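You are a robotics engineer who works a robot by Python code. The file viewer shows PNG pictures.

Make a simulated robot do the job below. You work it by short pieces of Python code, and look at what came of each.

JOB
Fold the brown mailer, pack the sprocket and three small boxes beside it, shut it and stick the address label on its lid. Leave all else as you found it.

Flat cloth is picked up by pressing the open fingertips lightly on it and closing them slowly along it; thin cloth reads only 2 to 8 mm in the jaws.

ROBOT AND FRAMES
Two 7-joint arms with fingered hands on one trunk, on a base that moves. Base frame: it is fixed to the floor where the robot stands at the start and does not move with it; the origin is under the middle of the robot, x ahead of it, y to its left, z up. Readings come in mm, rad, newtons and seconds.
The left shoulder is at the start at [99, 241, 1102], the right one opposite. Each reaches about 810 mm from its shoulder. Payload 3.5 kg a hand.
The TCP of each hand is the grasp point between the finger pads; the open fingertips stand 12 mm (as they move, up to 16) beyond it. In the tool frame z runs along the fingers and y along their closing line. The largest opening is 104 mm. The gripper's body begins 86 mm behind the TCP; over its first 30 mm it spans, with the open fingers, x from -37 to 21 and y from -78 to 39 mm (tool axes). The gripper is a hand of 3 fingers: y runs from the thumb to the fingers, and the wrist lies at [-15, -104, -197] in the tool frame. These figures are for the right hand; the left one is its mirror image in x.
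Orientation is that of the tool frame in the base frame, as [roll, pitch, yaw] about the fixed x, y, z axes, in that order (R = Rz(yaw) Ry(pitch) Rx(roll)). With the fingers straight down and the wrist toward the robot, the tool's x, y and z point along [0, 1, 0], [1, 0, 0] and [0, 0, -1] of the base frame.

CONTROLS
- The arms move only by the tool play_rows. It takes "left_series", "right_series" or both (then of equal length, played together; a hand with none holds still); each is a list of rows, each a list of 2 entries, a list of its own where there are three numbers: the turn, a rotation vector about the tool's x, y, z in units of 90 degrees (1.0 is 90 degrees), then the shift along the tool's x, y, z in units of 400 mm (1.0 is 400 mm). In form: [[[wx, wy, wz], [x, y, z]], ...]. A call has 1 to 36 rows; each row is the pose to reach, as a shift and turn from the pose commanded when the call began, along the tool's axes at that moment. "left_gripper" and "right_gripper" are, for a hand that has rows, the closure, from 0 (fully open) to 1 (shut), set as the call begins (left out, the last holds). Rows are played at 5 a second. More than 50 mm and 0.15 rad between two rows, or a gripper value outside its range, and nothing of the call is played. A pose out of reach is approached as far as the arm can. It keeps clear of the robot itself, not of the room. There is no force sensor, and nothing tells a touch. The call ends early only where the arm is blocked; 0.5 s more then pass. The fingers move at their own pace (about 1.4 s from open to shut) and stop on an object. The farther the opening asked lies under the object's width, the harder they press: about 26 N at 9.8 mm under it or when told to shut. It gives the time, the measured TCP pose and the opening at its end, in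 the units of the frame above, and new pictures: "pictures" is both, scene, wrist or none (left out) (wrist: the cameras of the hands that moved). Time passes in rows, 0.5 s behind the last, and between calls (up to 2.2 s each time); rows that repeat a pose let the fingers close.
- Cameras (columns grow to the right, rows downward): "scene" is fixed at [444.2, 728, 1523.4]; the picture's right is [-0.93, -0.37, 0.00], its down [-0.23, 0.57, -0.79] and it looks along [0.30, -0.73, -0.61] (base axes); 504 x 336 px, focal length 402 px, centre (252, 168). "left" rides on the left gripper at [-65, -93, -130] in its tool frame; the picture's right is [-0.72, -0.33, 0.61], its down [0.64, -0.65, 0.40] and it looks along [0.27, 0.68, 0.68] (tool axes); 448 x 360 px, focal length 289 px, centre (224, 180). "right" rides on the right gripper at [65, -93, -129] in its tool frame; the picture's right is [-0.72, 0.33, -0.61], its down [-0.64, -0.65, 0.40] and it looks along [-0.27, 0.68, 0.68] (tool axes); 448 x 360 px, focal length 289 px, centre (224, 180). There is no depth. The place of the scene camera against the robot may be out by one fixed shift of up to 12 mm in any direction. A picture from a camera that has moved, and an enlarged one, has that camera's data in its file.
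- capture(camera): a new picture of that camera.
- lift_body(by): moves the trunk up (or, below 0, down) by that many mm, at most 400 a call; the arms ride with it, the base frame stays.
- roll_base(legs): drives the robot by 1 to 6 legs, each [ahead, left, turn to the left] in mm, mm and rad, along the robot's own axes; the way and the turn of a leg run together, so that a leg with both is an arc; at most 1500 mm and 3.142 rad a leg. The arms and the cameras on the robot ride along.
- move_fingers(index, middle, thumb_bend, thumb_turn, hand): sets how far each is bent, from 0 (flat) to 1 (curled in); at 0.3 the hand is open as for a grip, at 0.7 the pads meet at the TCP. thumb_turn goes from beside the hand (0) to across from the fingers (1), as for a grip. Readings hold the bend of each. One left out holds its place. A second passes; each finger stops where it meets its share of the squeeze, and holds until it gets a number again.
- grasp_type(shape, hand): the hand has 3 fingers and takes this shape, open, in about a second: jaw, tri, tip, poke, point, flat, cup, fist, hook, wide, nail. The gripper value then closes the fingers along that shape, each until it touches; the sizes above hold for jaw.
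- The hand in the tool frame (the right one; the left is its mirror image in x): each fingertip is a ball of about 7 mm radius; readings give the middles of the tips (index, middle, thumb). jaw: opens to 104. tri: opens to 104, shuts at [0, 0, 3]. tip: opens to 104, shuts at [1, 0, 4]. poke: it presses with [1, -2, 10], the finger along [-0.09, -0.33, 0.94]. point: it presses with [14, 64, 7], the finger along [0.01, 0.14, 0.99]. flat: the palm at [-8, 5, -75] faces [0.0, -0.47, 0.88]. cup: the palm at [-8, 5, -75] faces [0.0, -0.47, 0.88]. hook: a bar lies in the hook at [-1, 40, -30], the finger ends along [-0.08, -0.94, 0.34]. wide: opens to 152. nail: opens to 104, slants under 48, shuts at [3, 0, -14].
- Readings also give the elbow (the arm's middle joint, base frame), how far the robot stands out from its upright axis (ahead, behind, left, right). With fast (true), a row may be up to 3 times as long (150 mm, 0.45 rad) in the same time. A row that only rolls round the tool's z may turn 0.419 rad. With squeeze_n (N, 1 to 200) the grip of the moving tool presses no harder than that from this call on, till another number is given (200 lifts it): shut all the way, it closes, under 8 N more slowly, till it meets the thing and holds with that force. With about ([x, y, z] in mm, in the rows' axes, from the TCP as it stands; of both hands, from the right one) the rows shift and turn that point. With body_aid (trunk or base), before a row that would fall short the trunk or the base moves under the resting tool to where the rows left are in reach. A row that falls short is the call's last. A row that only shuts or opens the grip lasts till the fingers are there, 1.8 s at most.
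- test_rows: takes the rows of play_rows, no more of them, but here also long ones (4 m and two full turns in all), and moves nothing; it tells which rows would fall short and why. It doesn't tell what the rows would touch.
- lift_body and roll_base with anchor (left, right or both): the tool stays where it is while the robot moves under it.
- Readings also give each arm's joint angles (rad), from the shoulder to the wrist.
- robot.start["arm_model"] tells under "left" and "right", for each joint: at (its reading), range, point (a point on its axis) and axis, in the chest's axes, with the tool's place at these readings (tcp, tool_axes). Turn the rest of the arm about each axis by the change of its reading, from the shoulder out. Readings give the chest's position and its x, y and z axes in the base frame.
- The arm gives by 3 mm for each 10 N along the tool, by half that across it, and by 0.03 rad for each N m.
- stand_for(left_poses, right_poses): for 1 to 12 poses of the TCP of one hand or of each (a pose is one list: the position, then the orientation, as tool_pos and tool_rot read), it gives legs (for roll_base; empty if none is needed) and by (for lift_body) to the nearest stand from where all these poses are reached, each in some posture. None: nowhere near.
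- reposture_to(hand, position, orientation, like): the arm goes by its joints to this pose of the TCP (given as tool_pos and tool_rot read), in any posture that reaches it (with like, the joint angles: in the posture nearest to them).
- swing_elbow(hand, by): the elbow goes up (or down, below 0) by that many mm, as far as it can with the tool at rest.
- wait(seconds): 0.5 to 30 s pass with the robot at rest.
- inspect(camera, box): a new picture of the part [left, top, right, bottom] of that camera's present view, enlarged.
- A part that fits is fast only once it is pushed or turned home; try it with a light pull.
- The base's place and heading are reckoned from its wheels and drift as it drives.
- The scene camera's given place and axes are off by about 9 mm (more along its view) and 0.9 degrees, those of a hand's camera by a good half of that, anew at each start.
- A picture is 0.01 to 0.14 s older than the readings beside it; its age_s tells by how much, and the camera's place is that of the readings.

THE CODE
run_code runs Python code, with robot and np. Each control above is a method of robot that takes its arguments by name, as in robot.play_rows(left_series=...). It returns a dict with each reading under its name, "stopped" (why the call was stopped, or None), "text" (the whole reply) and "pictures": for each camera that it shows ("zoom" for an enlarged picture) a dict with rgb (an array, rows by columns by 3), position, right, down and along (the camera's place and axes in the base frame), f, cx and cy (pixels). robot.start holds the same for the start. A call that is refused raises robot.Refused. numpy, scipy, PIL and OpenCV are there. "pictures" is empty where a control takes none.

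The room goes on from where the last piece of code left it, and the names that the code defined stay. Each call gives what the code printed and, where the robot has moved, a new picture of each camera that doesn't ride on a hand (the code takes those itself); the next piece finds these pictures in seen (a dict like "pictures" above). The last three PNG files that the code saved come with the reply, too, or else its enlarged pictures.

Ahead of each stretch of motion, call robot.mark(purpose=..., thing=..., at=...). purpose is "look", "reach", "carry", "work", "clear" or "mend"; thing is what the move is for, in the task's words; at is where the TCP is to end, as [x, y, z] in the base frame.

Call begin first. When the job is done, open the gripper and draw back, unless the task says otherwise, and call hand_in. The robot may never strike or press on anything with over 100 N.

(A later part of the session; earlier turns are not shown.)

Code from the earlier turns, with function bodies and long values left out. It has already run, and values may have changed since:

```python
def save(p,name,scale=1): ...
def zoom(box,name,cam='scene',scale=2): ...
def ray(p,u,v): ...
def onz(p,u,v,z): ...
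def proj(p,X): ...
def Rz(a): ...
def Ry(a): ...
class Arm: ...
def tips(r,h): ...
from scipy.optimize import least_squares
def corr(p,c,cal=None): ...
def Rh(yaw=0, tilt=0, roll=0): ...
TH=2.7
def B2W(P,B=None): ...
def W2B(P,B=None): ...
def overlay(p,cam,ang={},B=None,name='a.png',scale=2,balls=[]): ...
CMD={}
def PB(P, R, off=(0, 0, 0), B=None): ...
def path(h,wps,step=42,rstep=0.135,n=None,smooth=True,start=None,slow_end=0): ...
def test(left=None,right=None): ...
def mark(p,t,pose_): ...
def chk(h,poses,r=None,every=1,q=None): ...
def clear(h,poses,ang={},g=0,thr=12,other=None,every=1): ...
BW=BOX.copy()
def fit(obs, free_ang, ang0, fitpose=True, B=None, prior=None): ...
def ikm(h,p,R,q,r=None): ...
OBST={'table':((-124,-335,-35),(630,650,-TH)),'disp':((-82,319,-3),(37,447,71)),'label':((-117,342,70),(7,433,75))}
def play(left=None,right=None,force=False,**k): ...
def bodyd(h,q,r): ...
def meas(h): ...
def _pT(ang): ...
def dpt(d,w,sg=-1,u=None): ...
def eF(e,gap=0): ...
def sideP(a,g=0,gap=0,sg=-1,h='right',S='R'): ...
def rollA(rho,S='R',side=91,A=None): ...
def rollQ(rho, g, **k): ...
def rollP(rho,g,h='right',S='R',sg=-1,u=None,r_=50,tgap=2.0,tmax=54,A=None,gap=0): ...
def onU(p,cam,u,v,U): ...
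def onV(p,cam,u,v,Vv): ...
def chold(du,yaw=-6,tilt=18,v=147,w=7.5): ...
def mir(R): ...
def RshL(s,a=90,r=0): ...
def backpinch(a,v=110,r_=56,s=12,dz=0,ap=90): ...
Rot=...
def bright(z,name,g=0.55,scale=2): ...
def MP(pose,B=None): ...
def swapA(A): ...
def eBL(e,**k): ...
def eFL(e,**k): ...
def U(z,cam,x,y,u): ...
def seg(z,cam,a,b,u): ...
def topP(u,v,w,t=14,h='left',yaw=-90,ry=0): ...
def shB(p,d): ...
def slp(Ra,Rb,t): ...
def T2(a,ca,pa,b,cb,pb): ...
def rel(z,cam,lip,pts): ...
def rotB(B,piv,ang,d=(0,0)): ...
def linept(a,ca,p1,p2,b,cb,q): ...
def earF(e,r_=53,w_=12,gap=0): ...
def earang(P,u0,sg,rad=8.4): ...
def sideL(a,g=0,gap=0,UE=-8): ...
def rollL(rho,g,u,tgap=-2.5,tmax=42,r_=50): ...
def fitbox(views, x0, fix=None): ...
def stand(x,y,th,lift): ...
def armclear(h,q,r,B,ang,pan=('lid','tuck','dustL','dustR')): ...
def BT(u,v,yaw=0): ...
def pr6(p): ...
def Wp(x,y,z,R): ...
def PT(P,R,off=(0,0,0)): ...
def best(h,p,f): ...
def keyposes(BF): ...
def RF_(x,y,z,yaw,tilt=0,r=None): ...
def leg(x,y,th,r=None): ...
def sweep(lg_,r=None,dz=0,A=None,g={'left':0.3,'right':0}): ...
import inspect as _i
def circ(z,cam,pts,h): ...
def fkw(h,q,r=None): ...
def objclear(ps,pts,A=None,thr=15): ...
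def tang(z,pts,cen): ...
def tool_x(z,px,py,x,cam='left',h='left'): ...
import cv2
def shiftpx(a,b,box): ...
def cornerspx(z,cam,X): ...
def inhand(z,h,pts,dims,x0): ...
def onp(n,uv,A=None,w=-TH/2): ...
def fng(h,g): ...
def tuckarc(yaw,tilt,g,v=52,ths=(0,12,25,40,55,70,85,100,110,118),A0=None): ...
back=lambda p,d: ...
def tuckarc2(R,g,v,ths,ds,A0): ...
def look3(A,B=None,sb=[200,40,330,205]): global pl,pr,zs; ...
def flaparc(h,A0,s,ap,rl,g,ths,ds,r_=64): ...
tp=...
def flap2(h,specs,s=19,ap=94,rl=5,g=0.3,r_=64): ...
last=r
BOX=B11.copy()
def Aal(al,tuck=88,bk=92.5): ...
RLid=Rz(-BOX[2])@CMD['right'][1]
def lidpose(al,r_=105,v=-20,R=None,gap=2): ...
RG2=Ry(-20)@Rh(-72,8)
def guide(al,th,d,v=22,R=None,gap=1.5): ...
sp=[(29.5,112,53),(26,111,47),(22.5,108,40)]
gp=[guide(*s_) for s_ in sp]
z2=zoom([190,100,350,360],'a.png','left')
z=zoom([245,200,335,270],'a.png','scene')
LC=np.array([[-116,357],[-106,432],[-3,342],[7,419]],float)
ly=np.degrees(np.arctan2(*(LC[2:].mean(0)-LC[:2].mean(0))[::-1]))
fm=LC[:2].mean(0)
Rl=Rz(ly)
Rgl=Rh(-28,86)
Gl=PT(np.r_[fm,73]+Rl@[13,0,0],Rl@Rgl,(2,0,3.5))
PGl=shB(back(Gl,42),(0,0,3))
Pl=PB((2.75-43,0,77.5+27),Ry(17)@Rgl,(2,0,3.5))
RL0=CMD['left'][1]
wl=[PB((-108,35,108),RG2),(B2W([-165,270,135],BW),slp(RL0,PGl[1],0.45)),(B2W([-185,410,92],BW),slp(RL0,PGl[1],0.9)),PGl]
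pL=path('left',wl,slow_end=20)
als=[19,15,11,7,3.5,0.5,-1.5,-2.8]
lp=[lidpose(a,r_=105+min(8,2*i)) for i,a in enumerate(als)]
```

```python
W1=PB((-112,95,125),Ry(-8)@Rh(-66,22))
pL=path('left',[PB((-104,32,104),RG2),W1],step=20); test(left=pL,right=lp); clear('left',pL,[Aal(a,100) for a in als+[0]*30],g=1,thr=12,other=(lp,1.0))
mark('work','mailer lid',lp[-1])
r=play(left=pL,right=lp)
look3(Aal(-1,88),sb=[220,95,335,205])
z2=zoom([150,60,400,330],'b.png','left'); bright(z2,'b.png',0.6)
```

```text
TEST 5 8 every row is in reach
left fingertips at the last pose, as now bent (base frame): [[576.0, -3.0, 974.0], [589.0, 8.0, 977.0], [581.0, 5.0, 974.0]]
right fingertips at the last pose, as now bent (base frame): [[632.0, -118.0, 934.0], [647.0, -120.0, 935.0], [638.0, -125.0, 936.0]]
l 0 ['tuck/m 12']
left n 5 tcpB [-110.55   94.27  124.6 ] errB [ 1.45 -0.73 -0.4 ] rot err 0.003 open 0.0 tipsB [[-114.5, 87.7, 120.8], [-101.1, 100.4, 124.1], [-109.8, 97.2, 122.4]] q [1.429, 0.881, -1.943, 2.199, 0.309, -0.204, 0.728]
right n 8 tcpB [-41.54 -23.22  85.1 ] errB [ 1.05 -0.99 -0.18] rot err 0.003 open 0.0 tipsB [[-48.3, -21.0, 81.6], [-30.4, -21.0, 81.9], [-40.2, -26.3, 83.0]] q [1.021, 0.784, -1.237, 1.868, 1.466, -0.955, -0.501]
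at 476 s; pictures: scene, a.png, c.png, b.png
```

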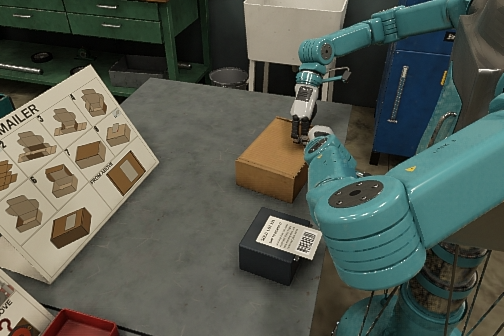

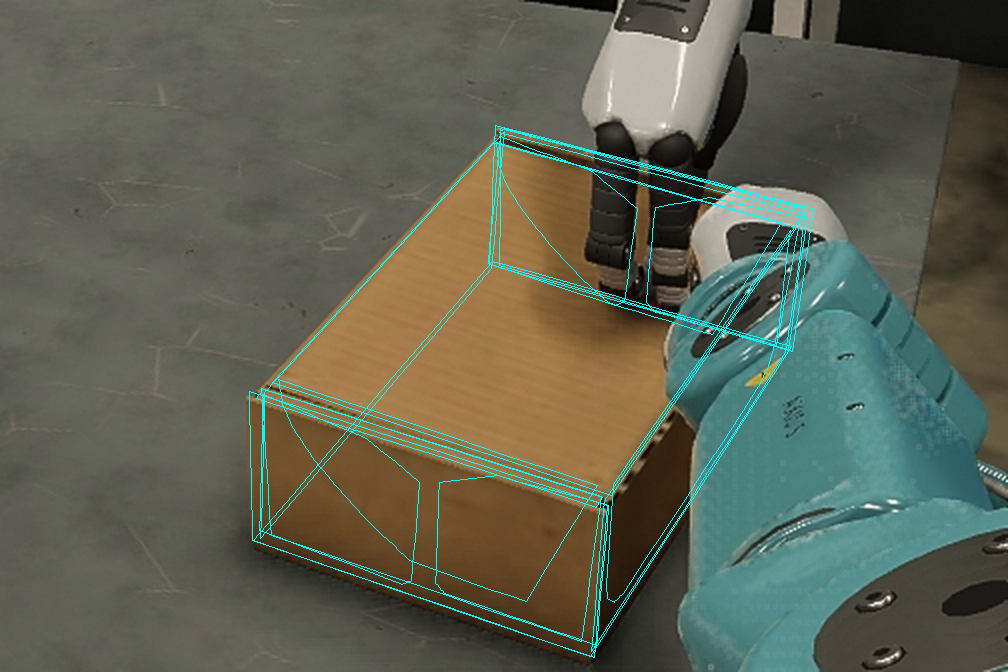

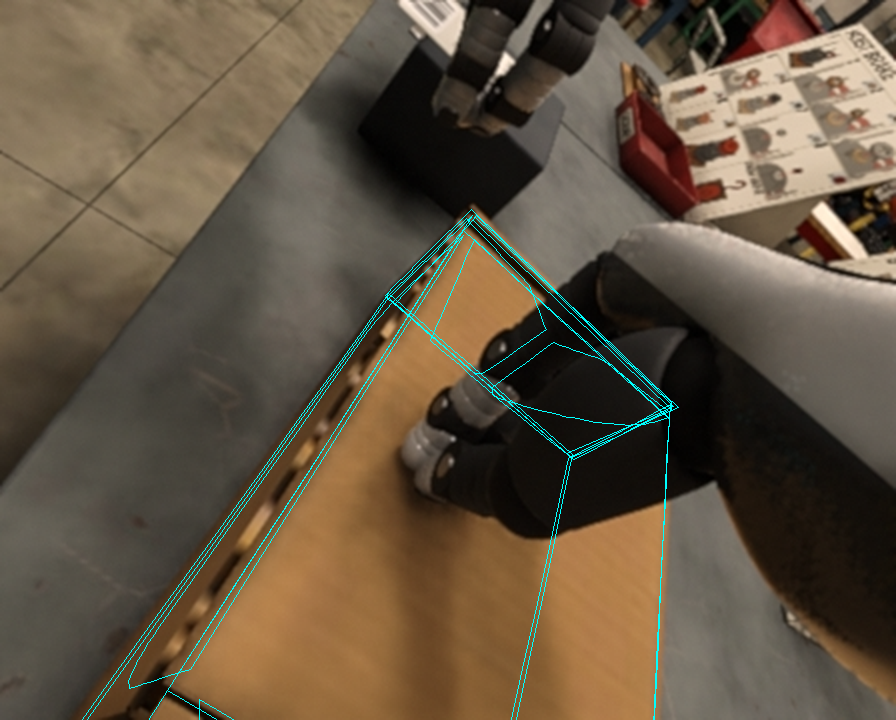

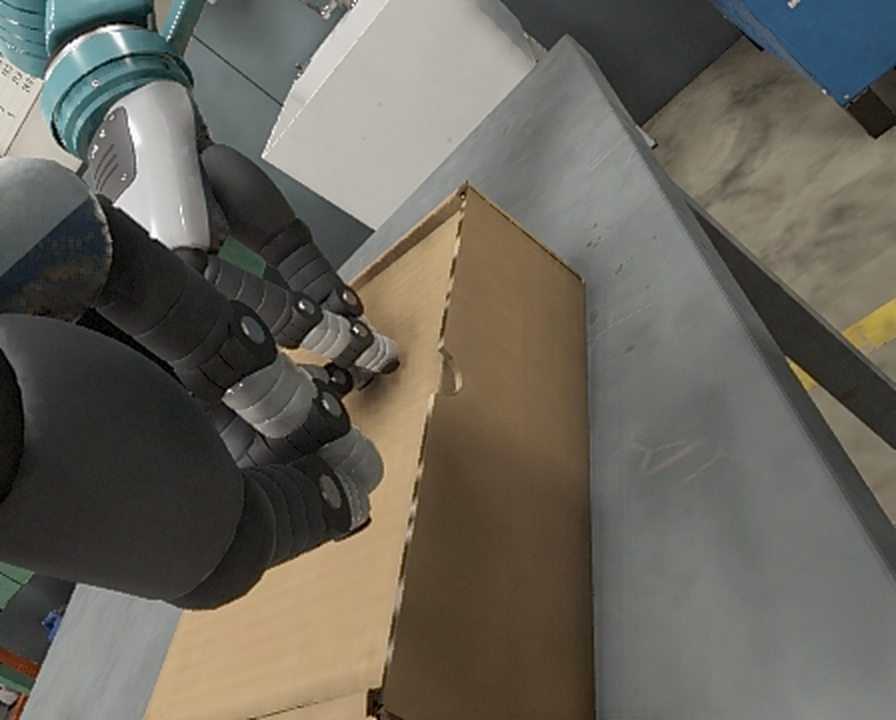

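```python
AC=Aal(0,90)
def labelplan(ya,tl=86):
    Rgl=Rh(ya,tl)
    Gl=PT(np.r_[fm,73]+Rl@[13,0,0],Rl@Rgl,(2,0,3.5)); PGl=shB(back(Gl,42),(0,0,3))
    Pl=PB((2.75-44,0,77.5+28),Ry(17)@Rgl,(2,0,3.5))
    RL0=CMD['left'][1]
    wl=[(B2W([-105,300,128],BW),slp(RL0,PGl[1],0.35)),(B2W([-150,425,105],BW),slp(RL0,PGl[1],0.85)),PGl]
    p1=path('left',wl,slow_end=20)
    up=(Gl[0]+[0,0,45],Gl[1]); mid=(B2W([-70,250,140],BW),slp(Gl[1],Pl[1],0.5))
    p2=path('left',[Gl],start=PGl)+path('left',[up,mid,shB(Pl,(0,10,30)),Pl],start=Gl)
    return Gl,PGl,Pl,p1,p2
for ya in (-30,-40):
    Gl,PGl,Pl,p1,p2=labelplan(ya); print(ya,len(p1),len(p2)); test(left=p1+p2); clear('left',p1,AC,g=0.7,thr=18); 
    q=last['left_joint angles']; o=[]
    for p_ in p1+p2:
        q,m=ikm('left',*p_,q,last); o.append((round(float(m),2),round(bodyd('left',q,last))))
    print(o)
```

```text
-30 10 12
TEST 22 0 every row is in reach
left fingertips at the last pose, as now bent (base frame): [[638.0, -106.0, 962.0], [643.0, -91.0, 956.0], [638.0, -98.0, 956.0]]
l 9 ['label/t 15']
[(0.24, 374), (0.22, 380), (0.24, 389), (0.29, 399), (0.38, 414), (0.45, 429), (0.45, 438), (0.52, 435), (0.63, 419), (0.62, 405), (0.66, 399), (0.69, 393), (0.76, 395), (0.68, 373), (0.61, 345), (0.57, 318), (0.56, 295), (0.57, 277), (0.6, 261), (0.66, 246), (0.58, 228), (0.55, 221)]
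-40 9 12
TEST 21 0 every row is in reach
left fingertips at the last pose, as now bent (base frame): [[637.0, -105.0, 962.0], [644.0, -91.0, 955.0], [638.0, -98.0, 956.0]]
l 8 ['label/t 12']
[(0.25, 379), (0.25, 390), (0.29, 404), (0.37, 421), (0.5, 441), (0.64, 457), (0.69, 461), (0.57, 451), (0.5, 445), (0.54, 436), (0.59, 427), (0.68, 429), (0.76, 407), (0.68, 380), (0.64, 354), (0.62, 331), (0.63, 314), (0.66, 301), (0.71, 289), (0.73, 275), (0.68, 266)]
at 476 s; pictures: scene
```

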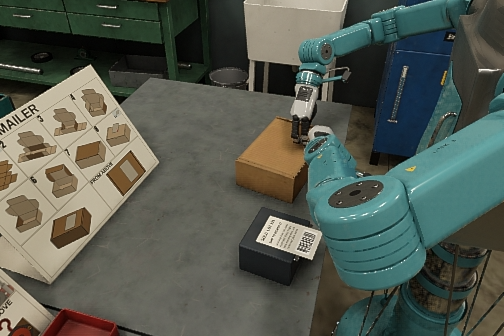

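```python
Gl,PGl,Pl,p1,p2=labelplan(-35)
mark('reach','address label',Gl)
r=play(left=p1,lg=0.68)
p=robot.capture(camera='left')['pictures']['left']; save(p,'l.png',2)
c=corr(p,'left'); print([(2*proj(c,B2W([u,v,73],BW))).round() for u,v in LC])
zs=zoom([245,195,345,275],'a.png','scene'); bright(zs,'a.png',0.8)
```

```text
left n 10 tcpB [-221.82  306.55   79.  ] errB [ 0.96  1.71 -0.17] rot err 0.008 open 32.6 tipsB [[-220.3, 298.3, 102.4], [-211.2, 312.8, 102.0], [-220.5, 305.5, 54.0]] q [-0.33, 0.824, -0.52, 1.457, 0.346, 1.456, 0.22]
[array([642., 465.]), array([439., 550.]), array([604., 586.]), array([459., 653.])]
at 479 s; pictures: scene, l.png, a.png
```

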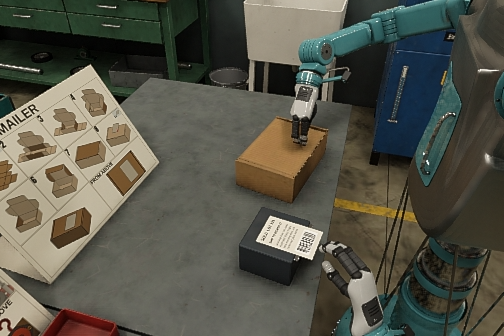

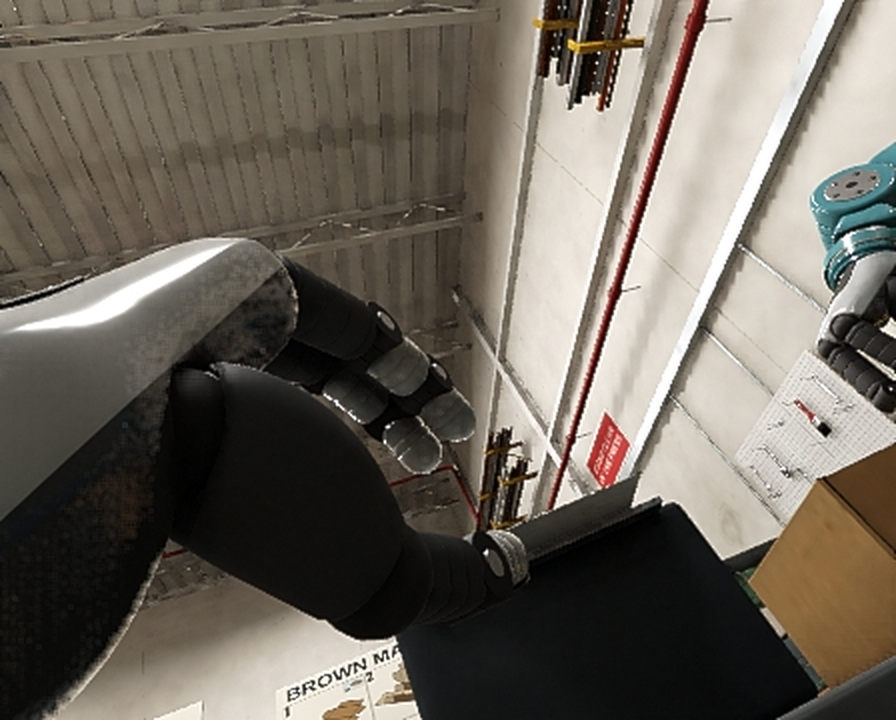

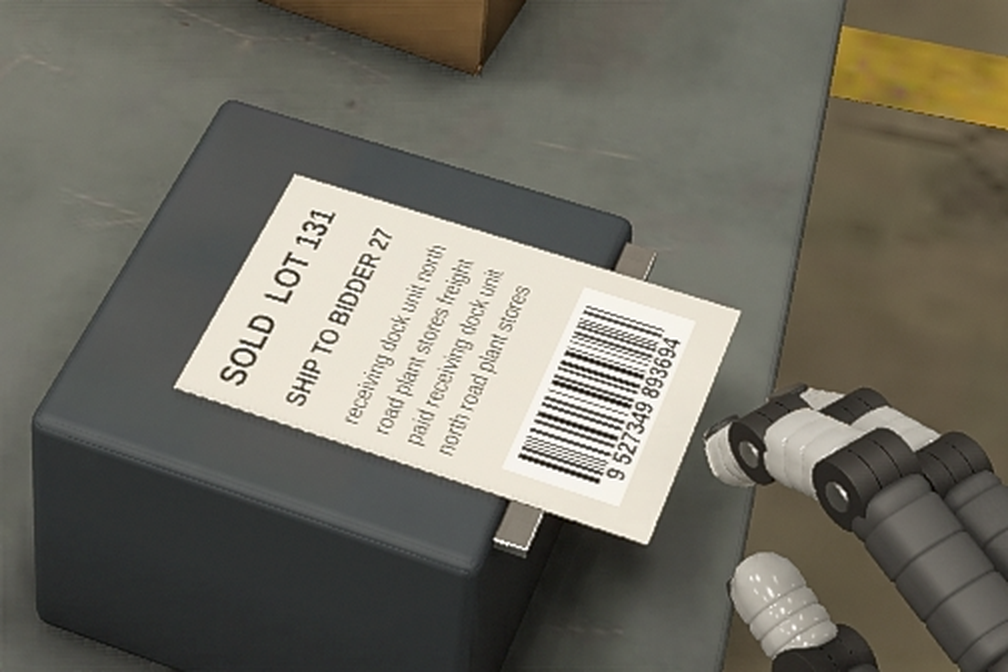

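```python
zl=zoom([240,215,350,300],'b.png','left'); bright(zl,'b.png',0.5)
Rc=CMD['right']; WRr=shB(Rc,(45,0,45))
mark('clear','mailer lid',WRr)
ps=[shB(Rc,(0,0,3)),shB(Rc,(0,0,7)),shB(Rc,(3,0,14)),shB(Rc,(18,0,30)),WRr]
r=play(right=ps)
zs2=zoom([228,105,335,208],'a.png','scene'); bright(zs2,'a.png',0.7)
pr=robot.capture(camera='right')['pictures']['right']; bright(pr,'c.png',0.7)
```

```text
right n 5 tcpB [  2.74 -19.8  130.8 ] errB [0.33 2.43 0.52] rot err 0.007 open 0.0 tipsB [[-3.6, -17.4, 126.7], [12.2, -19.0, 126.7], [3.6, -21.1, 130.0]] q [1.129, 0.73, -1.173, 1.726, 1.592, -1.077, -0.578]
at 480 s; pictures: scene, b.png, a.png, c.png
```

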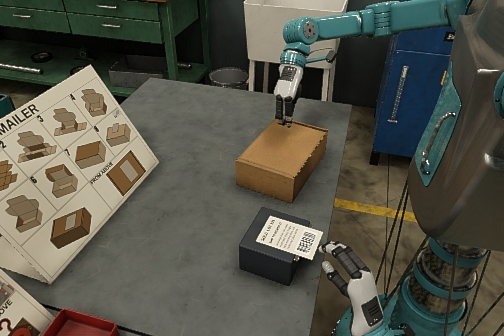

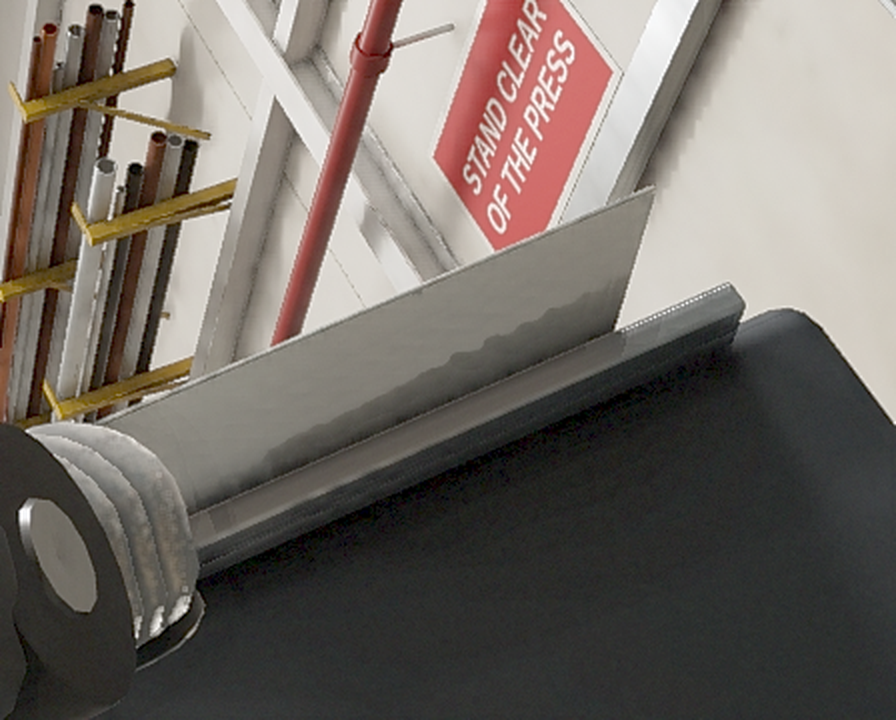

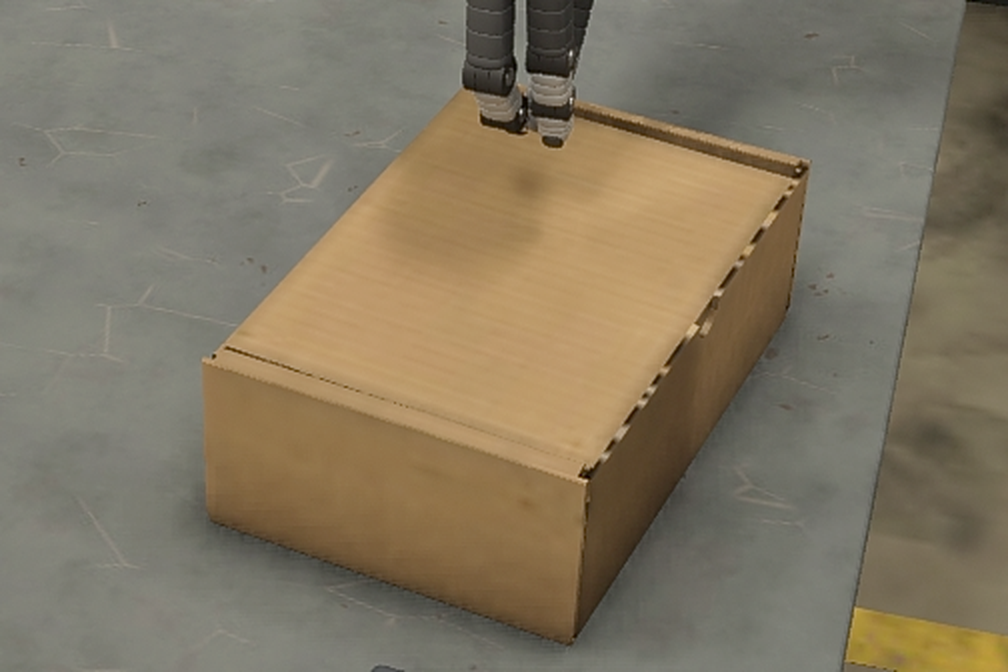

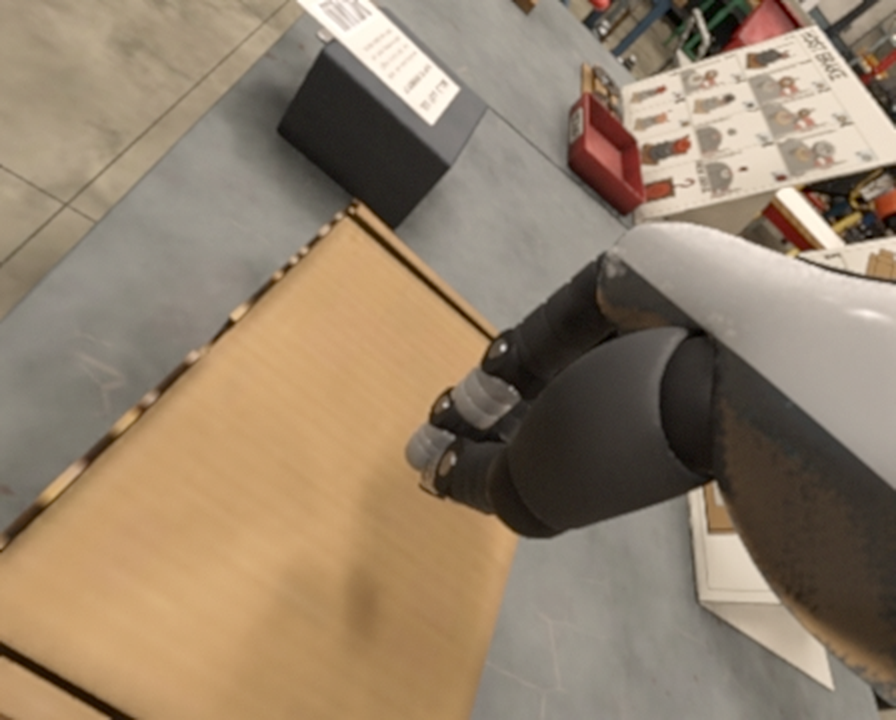

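```python
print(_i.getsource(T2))
X=T2(zl,'left',(653,187),zs,'scene',(741,311)); print(X)
Xb=W2B(X if np.ndim(X)==1 and len(X)==3 else X[0],BW); print(Xb)
c=corr(zs,'scene'); tp=tips(last,'left'); print([(2*proj(c,t)).round() for t in tp])
zf=zoom([105,145,150,200],'a.png','scene')
```

```text
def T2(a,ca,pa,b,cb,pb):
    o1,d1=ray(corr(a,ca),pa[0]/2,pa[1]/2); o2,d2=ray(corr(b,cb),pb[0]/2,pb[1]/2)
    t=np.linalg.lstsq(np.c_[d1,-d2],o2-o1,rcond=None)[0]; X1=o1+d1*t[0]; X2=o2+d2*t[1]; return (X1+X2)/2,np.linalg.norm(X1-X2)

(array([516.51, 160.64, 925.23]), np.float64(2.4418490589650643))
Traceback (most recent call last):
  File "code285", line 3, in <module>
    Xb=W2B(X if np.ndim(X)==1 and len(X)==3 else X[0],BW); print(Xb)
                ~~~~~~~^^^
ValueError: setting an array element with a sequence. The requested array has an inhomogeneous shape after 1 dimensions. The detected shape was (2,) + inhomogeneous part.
at 480 s; pictures: none, as the robot has not moved
```

```python
X=X[0]; print(W2B(X,BW))
c=corr(zs,'scene'); tp=tips(last,'left'); print([(2*proj(c,t)).round() for t in tp])
LW=np.array([onz(c,x/2,y/2,X[2]) for x,y in ((741,311),(647,544),(294,175),(174,387))]); print(LW,W2B(LW,BW),[np.linalg.norm(LW[i]-LW[j]).round(1) for i,j in ((0,1),(2,3),(0,2),(1,3))])
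bar=np.array([onz(c,x/2,y/2,X[2]-1) for x,y in ((657,251),(528,549))]); print(W2B(bar,BW))
zf=zoom([102,145,150,200],'a.png','scene')
```

```text
[-114.39  357.08   72.43]
[array([794., 426.]), array([731., 458.]), array([758., 594.])]
[[515.9  159.24 925.23]
 [518.56 234.99 925.23]
 [629.25 155.91 925.23]
 [631.75 231.29 925.23]] [[-115.13  355.75   72.43]
 [-105.25  430.9    72.43]
 [  -2.61  341.62   72.43]
 [   7.07  416.42   72.43]] [np.float64(75.8), np.float64(75.4), np.float64(113.4), np.float64(113.2)]
[[-92.81 340.96  71.43]
 [-80.27 438.83  71.43]]
at 480 s; pictures: a.png
```

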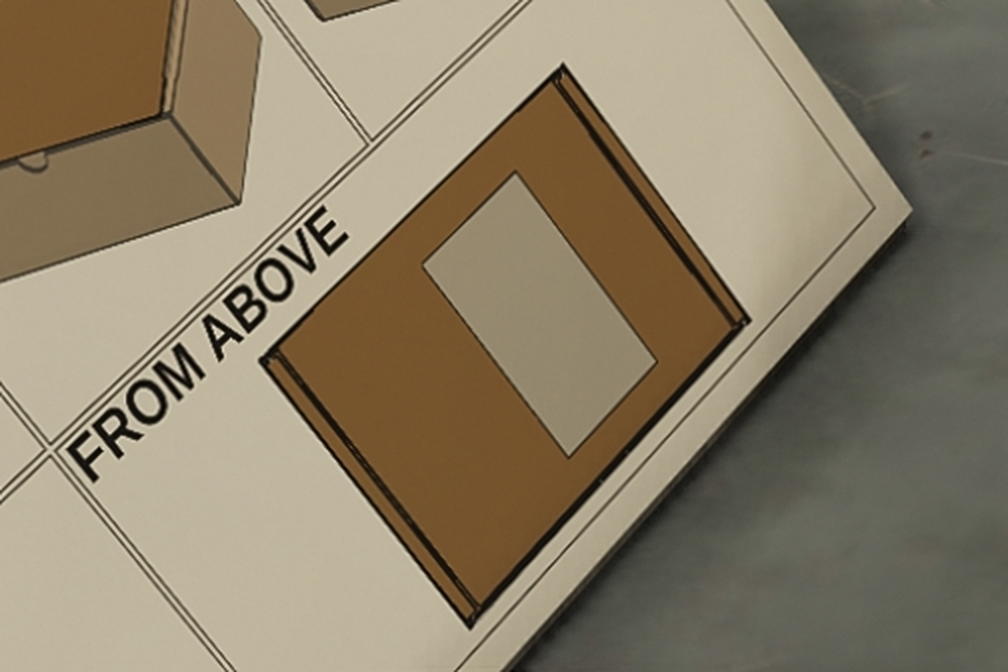

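```python
src=np.float32([[260,360],[563,63],[751,321],[471,629]]); dst=np.float32([[78,121],[78,-121],[-78,-121],[-78,121]])
Hm=cv2.getPerspectiveTransform(src,dst); q_=cv2.perspectiveTransform(np.float32([[[422,265],[516,171],[657,361],[569,458],[600,481]]]),Hm)[0]; print(q_,q_[:4].mean(0))
obs=[(zs2,'scene',208,520,'base',(77.5,121,-2.7)),(zs2,'scene',571,645,'base',(-77.5,121,-2.7)),(zs2,'scene',202,360,'sideL',(77.5,197,-2.7)),(zs2,'scene',586,483,'sideL',(-77.5,197,-2.7)),(zs2,'scene',810,162,'sideR',(-77.5,-197,-2.7)),(zs2,'scene',789,309,'base',(-77.5,-121,-2.7)),
(zs2,'scene',225,347,'lid',(154,106,-2.7)),(zs2,'scene',786,177,'lid',(301.5,-106,-2.7)),(zs2,'scene',581,462,'lid',(301.5,106,-2.7))]
B12,A12=fit(obs,['back','lid'],Aal(-1,90)); print(B12-BOX)
overlay(pr,'right',A12,B12,'c.png'); print(onp('lid',(154+73.75,0),A12,-TH))
```

```text
[[ 56.93  18.26]
 [ 57.06 -58.81]
 [-56.61 -58.82]
 [-57.16  18.05]
 [-75.98  11.72]] [  0.05 -20.33]
B [ 681.61 -100.98   -5.87  852.8 ] in table frame [25.   80.91  0.  ] -11.348946057073379 {'back': 90.4, 'lid': 91.3} res [-0.96  0.8  -0.11  1.36  0.01 -0.42  0.05 -0.27  0.37 -2.15  0.14  0.81 -0.18 -3.35 -0.44 -0.06  1.68  0.11]
[-0.68  1.65 -0.04  0.  ]
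[ 2.2   0.   75.31]
at 480 s; pictures: c.png
```

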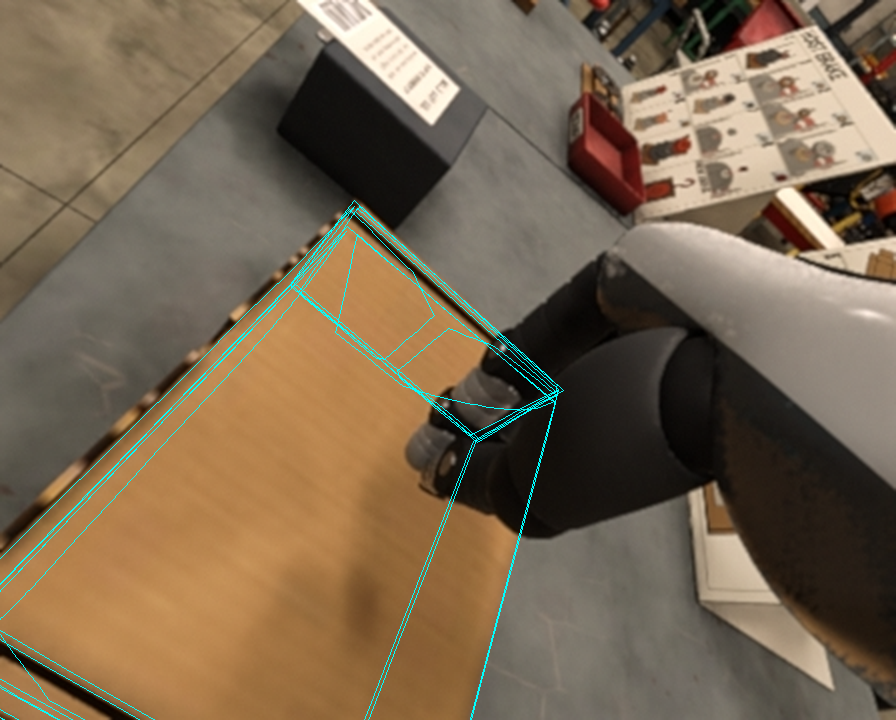

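```python
zf2=zoom([118,168,148,198],'a.png','scene'); bright(zf2,'a.png',0.6)
zg=zoom([46,203,96,252],'b.png','scene'); bright(zg,'b.png',0.7)
zh=zoom([100,105,145,150],'c.png','scene'); bright(zh,'c.png',0.8)
```

```text
at 480 s; pictures: a.png, b.png, c.png
```

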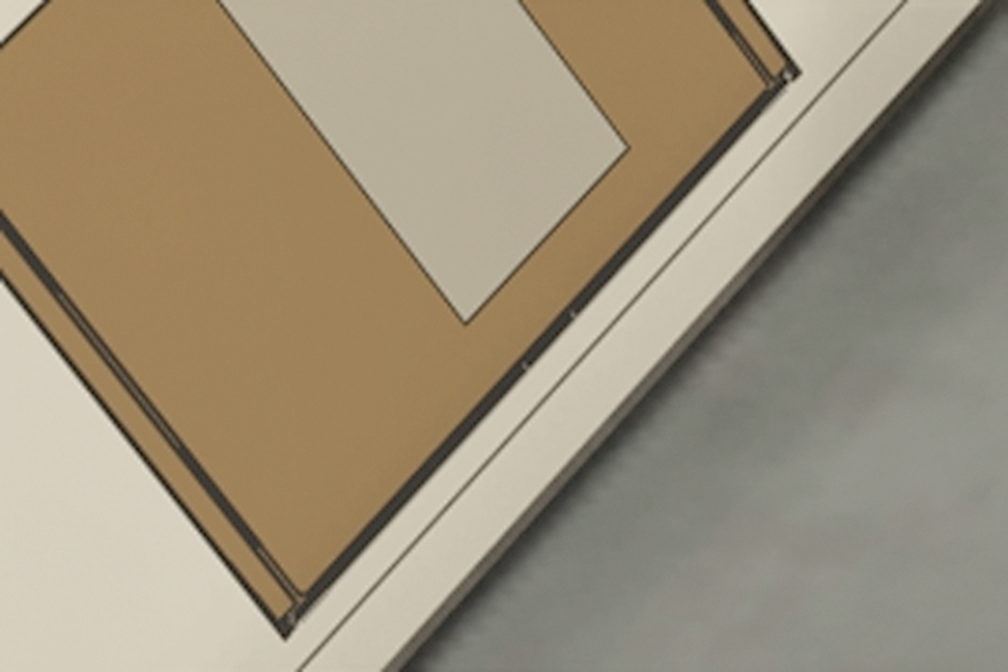

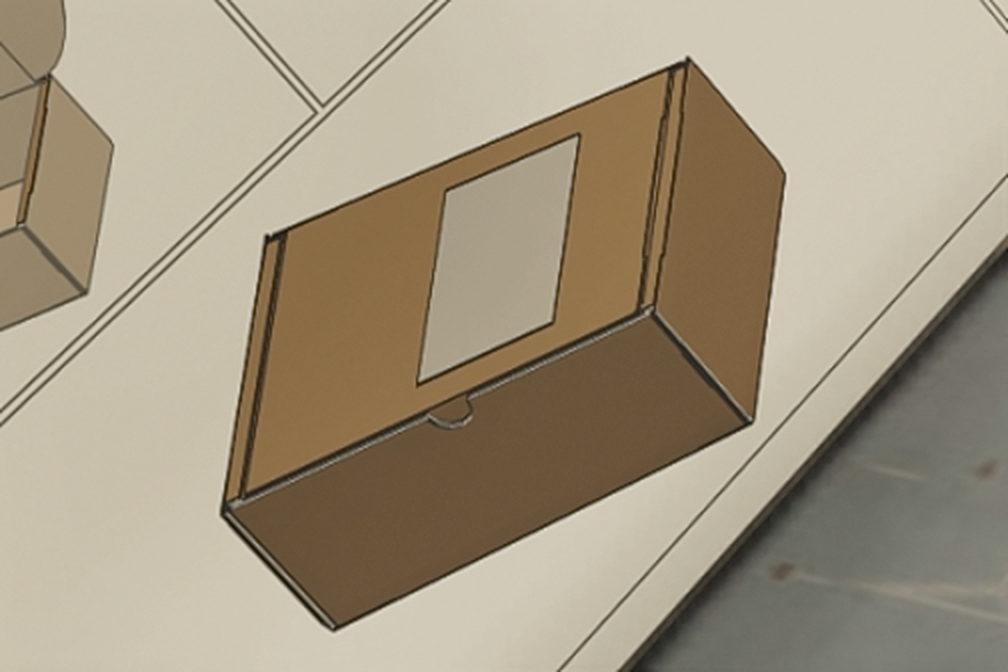

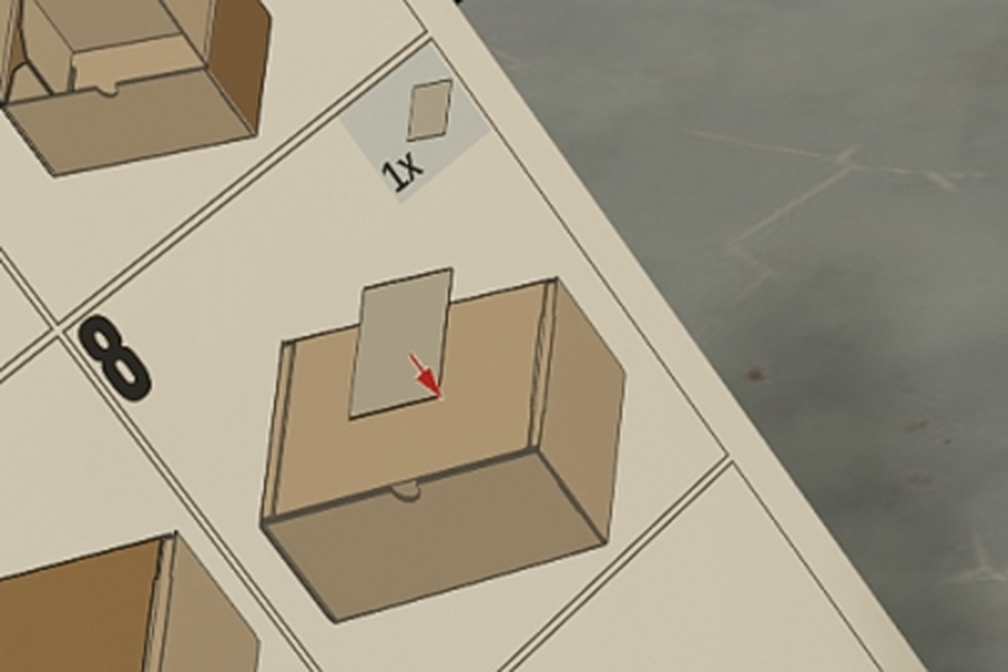

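```python
BOX=np.r_[(BOX[:3]+B12[:3])/2,BOX[3]]; AC=dict(A12,tuck=89)
LW=LW+np.r_[(X-LW[0])[:2]*0.7,0]
lfm=LW[:2].mean(0); lyaw=np.degrees(np.arctan2(*(LW[2:].mean(0)-lfm)[1::-1])); LCEN=LW.mean(0); print(lfm,lyaw,LCEN)
Rgl=Rh(-35,86); Rw=Rz(lyaw)@Rgl
Gl=(lfm+Rz(lyaw)@[11.5,-1,0]-Rw@np.array([0,-1,3.2]),Rw)
mark('reach','address label',Gl)
ps=path('left',[Gl],step=20,slow_end=25); r=play(left=ps,lg=0.78); print((tips(r,'left')-lfm)@Rz(lyaw))
zs=zoom([275,215,345,275],'a.png','scene'); bright(zs,'a.png',0.8)
zl=zoom([170,150,370,330],'b.png','left'); bright(zl,'b.png',0.5)
```

```text
[517.66 198.09 925.23] -1.7777737881113242 [574.29 196.33 925.23]
left n 3 tcpB [-185.35  283.57   72.6 ] errB [-0.18  0.58 -1.06] rot err 0.004 open 21.4 tipsB [[-184.6, 275.7, 90.8], [-174.4, 289.8, 89.9], [-184.0, 282.7, 54.6]] q [-0.227, 0.752, -0.553, 1.435, 0.314, 1.367, 0.23]
[[  9.    -6.48  18.41]
 [ 20.19   6.81  17.43]
 [ 10.13   0.37 -17.79]]
at 481 s; pictures: scene, a.png, b.png
```

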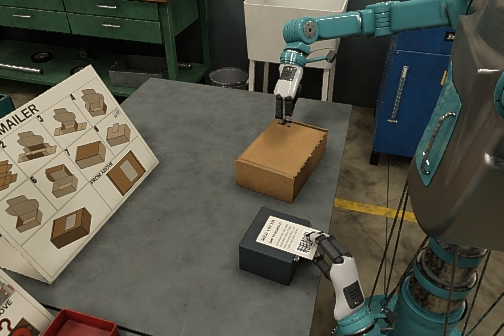

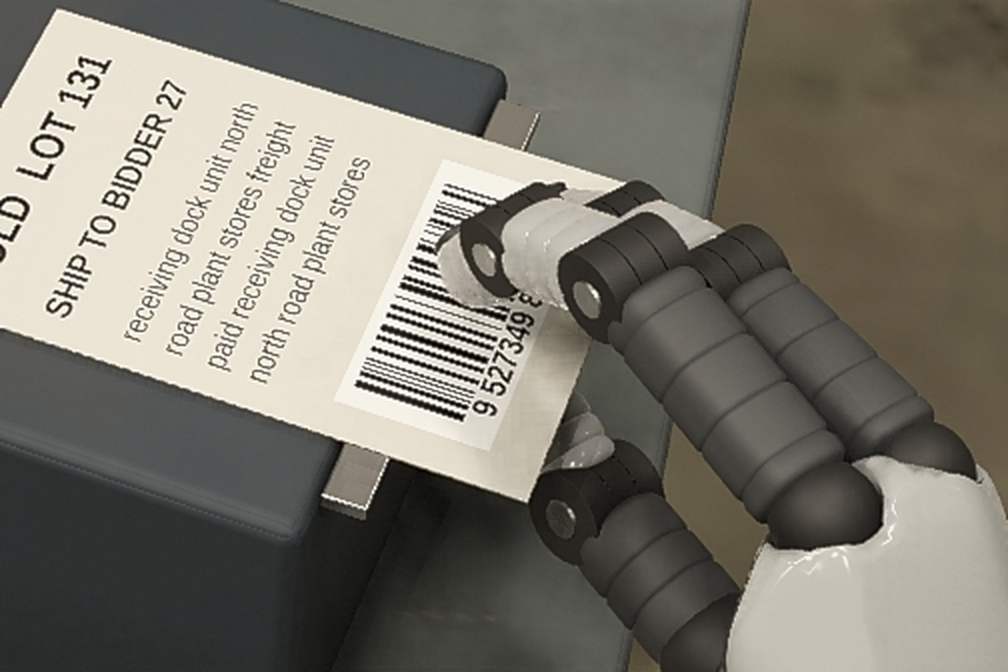

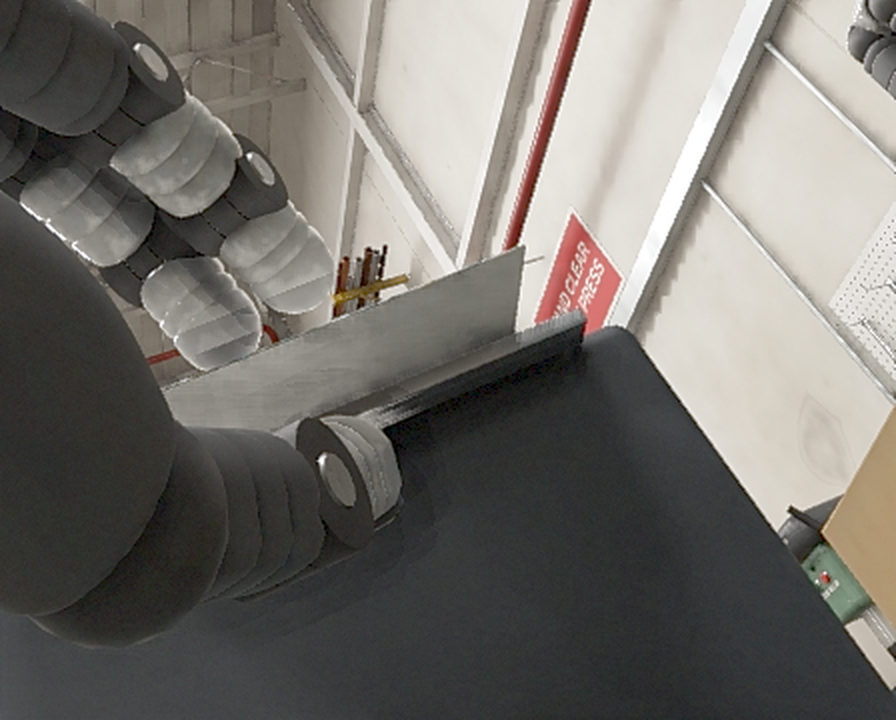

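```python
G2_=(Gl[0]+Rz(lyaw)@[1,0,1.2],Rw)
r=play(left=[G2_]*3,lg=1.0,squeeze_n=200); print((tips(r,'left')-lfm)@Rz(lyaw),r['left_fingertips'])
GM=meas('left')
zs=zoom([245,195,345,275],'a.png','scene'); bright(zs,'a.png',0.8)
mark('carry','address label',Pl)
ps=[(G2_[0]+Rz(lyaw)@[-0.3*d,0,d],Rw) for d in (3,8,15)]
r=play(left=ps); print(r['left_fingertips'])
zs2=zoom([245,195,345,275],'b.png','scene'); bright(zs2,'b.png',0.8)
zl=zoom([170,150,370,330],'c.png','left'); bright(zl,'c.png',0.5)
```

```text
left n 3 tcpB [-183.88  283.92   73.6 ] errB [ 0.3   0.86 -1.26] rot err 0.003 open 0.0 tipsB [[-183.9, 275.3, 78.2], [-174.2, 290.9, 78.2], [-181.0, 282.4, 65.7]] q [-0.227, 0.754, -0.552, 1.438, 0.316, 1.363, 0.23]
[[ 9.7  -6.97  5.79]
 [20.49  7.94  5.81]
 [13.06 -0.09 -6.78]] [[-7.4, 4.9, 4.1], [11.0, 5.0, 4.4], [0.2, -7.7, 3.8]]
left n 3 tcpB [-188.95  283.4    89.  ] errB [-0.29  0.66 -0.86] rot err 0.003 open 0.0 tipsB [[-188.9, 275.3, 90.7], [-181.6, 288.8, 93.0], [-187.3, 281.6, 82.4]] q [-0.274, 0.791, -0.529, 1.525, 0.335, 1.33, 0.209]
[[-6.9, 2.0, 4.1], [8.4, 4.3, 3.2], [-0.7, -6.4, 2.8]]
at 484 s; pictures: scene, a.png, b.png, c.png
```

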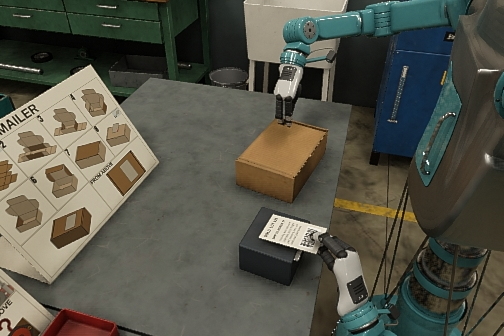

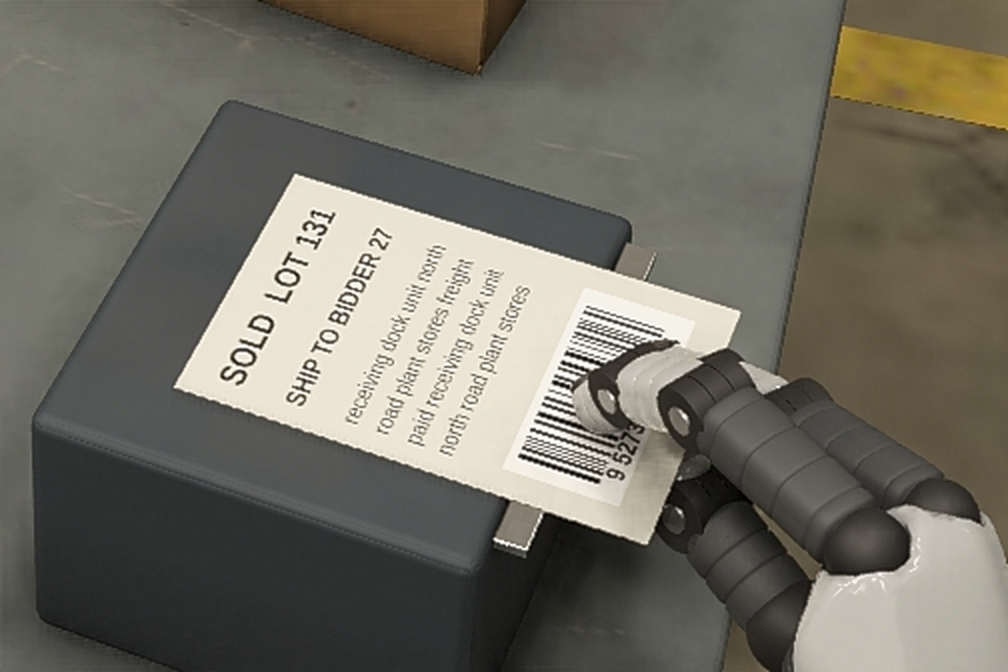

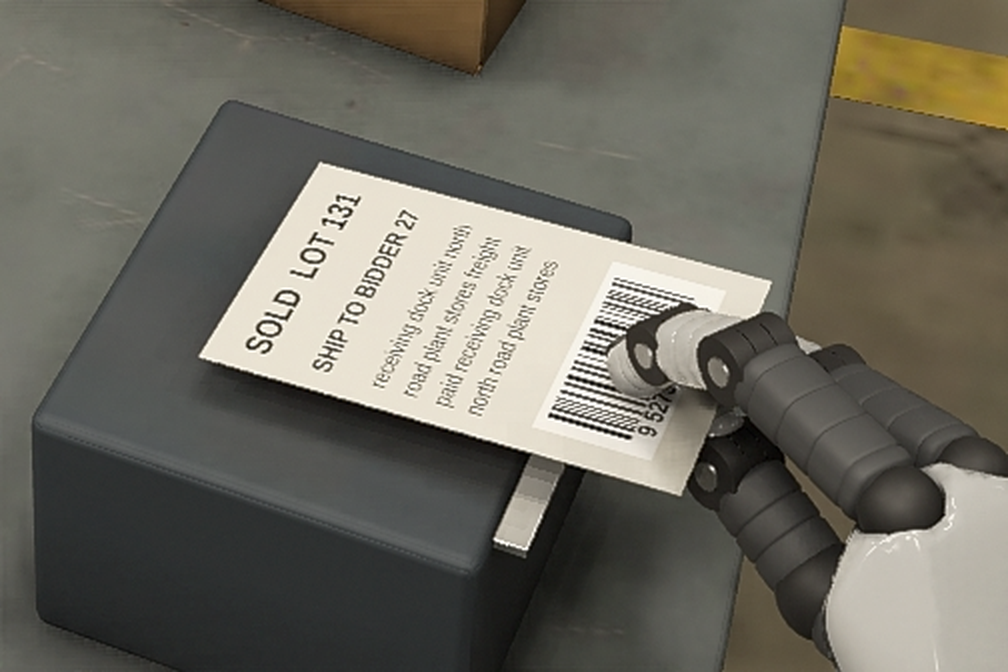

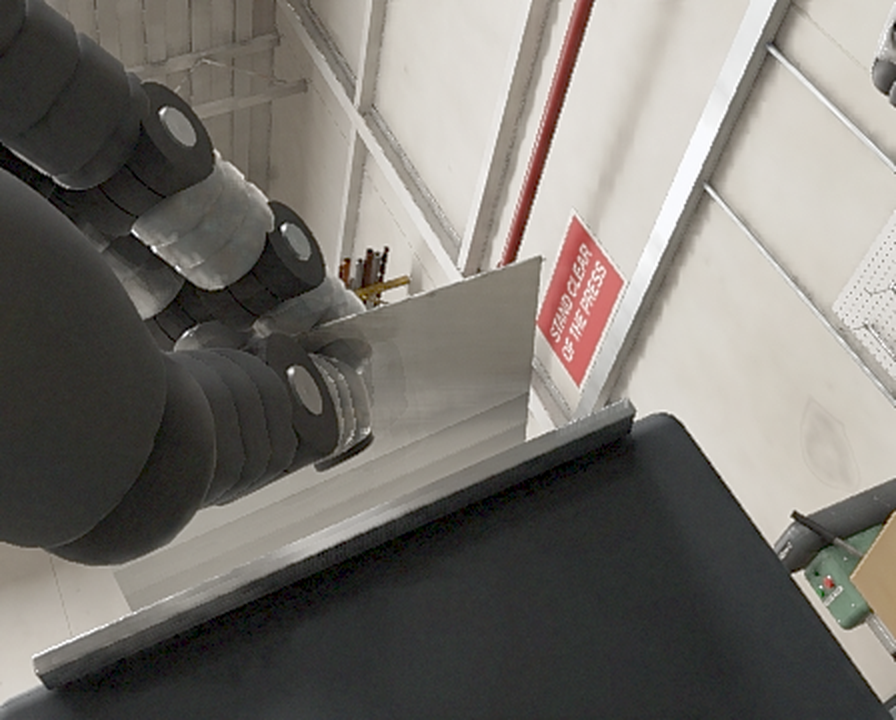

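```python
LD=np.array([[-56.7,-37.8,0],[-56.7,37.8,0],[56.7,-37.8,0],[56.7,37.8,0]])  # RF LF RB LB
def fitlabel(views,c0,R0):
    def f(x):
        r=[]; R=Rot.from_rotvec(np.radians(x[3:])).as_matrix()@R0
        for z,cam,pts in views:
            c=corr(z,cam)
            for px,py,k in pts:
                o,d=ray(c,px/2,py/2)
                if np.ndim(k)==0:
                    X=x[:3]+R@LD[k]; e=(X-o)-d*((X-o)@d); r+=[e@c['right'],e@c['down']]
                else:
                    X=x[:3]+LD[list(k)]@R.T; nn=np.cross(X[1]-X[0],d); r+=[(X[0]-o)@nn/np.linalg.norm(nn)]
        return r
    s=least_squares(f,np.r_[c0,0,0,0]); R=Rot.from_rotvec(np.radians(s.x[3:])).as_matrix()@R0
    print('res',np.round(s.fun,1)); return s.x[:3],R
cL,RL=fitlabel([(zs2,'scene',[(771,280,0),(682,495,1),(319,162,2),(198,357,3)]),(zl,'left',[(542,257,0),(526,440,(0,2)),(350,320,(0,1)),(115,573,(1,3)),(131,610,(1,3))])],LCEN,Rz(lyaw))
print(cL,Rot.from_matrix(RL).as_euler('ZYX',degrees=True),(cL+LD@RL.T)[:,2]-925.2)
p,R=meas('left'); LH=((cL-p)@R,R.T@RL); print(LH[0],(tips(last,'left')-cL)@RL)
```

```text
res [-0.2  0.6 -0.4  0.4 -0.4  0.2  0.   0.1  0.6 -0.5 -0.6 -0.5  0.4  0.5]
[568.31 194.74 936.78] [-1.82  2.96  4.5 ] [11.55 17.46  5.69 11.61]
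[23.46 -2.27 39.41] [[-46.31  -4.49   4.74]
 [-38.28   8.65   6.44]
 [-43.88   0.98  -3.91]]
at 484 s; pictures: none, as the robot has not moved
```

```python
def lidw(u): return onp('lid',(154+76.0-u,0),AC,-TH)[2]
print(lidw(56.7),lidw(0),lidw(-56.7))
TV=-20.3
def labelpose(pitch,h=0,LH_=None,du=0,dv=0):
    LH_=LH if LH_ is None else LH_
    Rb=Ry(pitch); cen=np.array([56.7+du,TV+dv,lidw(56.7)+0.3+h])-Rb@[56.7,0,0]
    Rw=Rz(BOX[2])@Rb; Rt=Rw@LH_[1].T; return (B2W(cen)-Rt@LH_[0],Rt)
for pt in (11,13,15):
    P_=labelpose(pt); print(pt,np.round(W2B(P_[0]),1),best('left',P_,last)[:2]); clear('left',[P_],AC,g=1,thr=10);clear('left',[P_],AC,g=0.92,thr=10)
HV=labelpose(11,h=25)
Lc=CMD['left']; wl=[(Lc[0]+[-3,-8,35],Lc[1]),(B2W([-120,130,140]),slp(Lc[1],HV[1],0.6)),shB(HV,(-5,22,8)),HV]
pL=path('left',wl,step=36,slow_end=40)
RH0=PB((52,TV-2,150),RLid); pR=path('right',[RH0],n=4)
test(left=pL,right=pR); clear('left',pL,AC,g=1,thr=20,other=([RH0],1.0))
lab=LH[0]+LD@LH[1].T; objclear(pL,lab,AC,thr=20); chk('left',pL,every=3);
```

```text
76.92495867998663 75.24288264036083 73.56080660073505
11 [-43.4 -16.9  99.1] (np.float64(0.6138461565889528), np.float64(249.85675507331544))
l 0 ['front/t -7', 'lid/t -3', 'tuck/t -2', 'table/wrist -2']
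l 0 ['front/t -9', 'lid/t -4', 'tuck/t -3', 'table/wrist -2']
13 [-42.6 -16.9 102.6] (np.float64(0.6091652033725523), np.float64(245.40219926628333))
l 0 ['front/t -3', 'lid/t 2', 'tuck/t 3', 'table/wrist 5']
l 0 ['front/t -4', 'lid/t -0', 'tuck/t 1', 'table/wrist 5']
15 [-41.6 -16.9 106.1] (np.float64(0.5994125401191693), np.float64(240.87540351453703))
l 0 ['front/t 2', 'lid/t 6', 'tuck/t 7']
l 0 ['front/t 1', 'lid/t 4', 'tuck/t 6']
TEST 12 4 every row is in reach
left fingertips at the last pose, as now bent (base frame): [[636.0, -122.0, 979.0], [646.0, -110.0, 979.0], [637.0, -117.0, 971.0]]
right fingertips at the last pose, as now bent (base frame): [[726.0, -127.0, 999.0], [742.0, -129.0, 1000.0], [733.0, -131.0, 1002.0]]
l 0 ['label/t 20']
l 5 ['label/wrist 17']
l 6 ['label/wrist 19']
l 10 ['table/wrist 18']
l 11 ['front/t 17', 'table/wrist 15']
0 tcp [-191.  276.  123.] wrist [-358.  394.   32.] elb [-557.  451.  221.] q [-0.35  0.87 -0.49  1.7   0.39  1.24  0.16] m0.76 j6 
3 tcp [-150.  187.  138.] wrist [-320.  306.   53.] elb [-537.  421.  186.] q [-0.23  0.73 -0.62  1.85  0.39  0.95  0.06] m0.66 j4 
6 tcp [-101.   99.  140.] wrist [-272.  219.   58.] elb [-495.  365.  143.] q [-0.06  0.49 -0.75  1.8   0.37  0.74 -0.01] m0.71 j4 
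9 tcp [-51.  13. 133.] wrist [-222.  133.   55.] elb [-441.  296.  120.] q [ 0.1   0.23 -0.85  1.6   0.37  0.65 -0.07] m0.63 j2 
11 tcp [-43. -17. 124.] wrist [-215.  104.   47.] elb [-425.  274.  119.] q [ 0.14  0.15 -0.89  1.49  0.39  0.68 -0.12] m0.55 j2
at 484 s; pictures: scene
```

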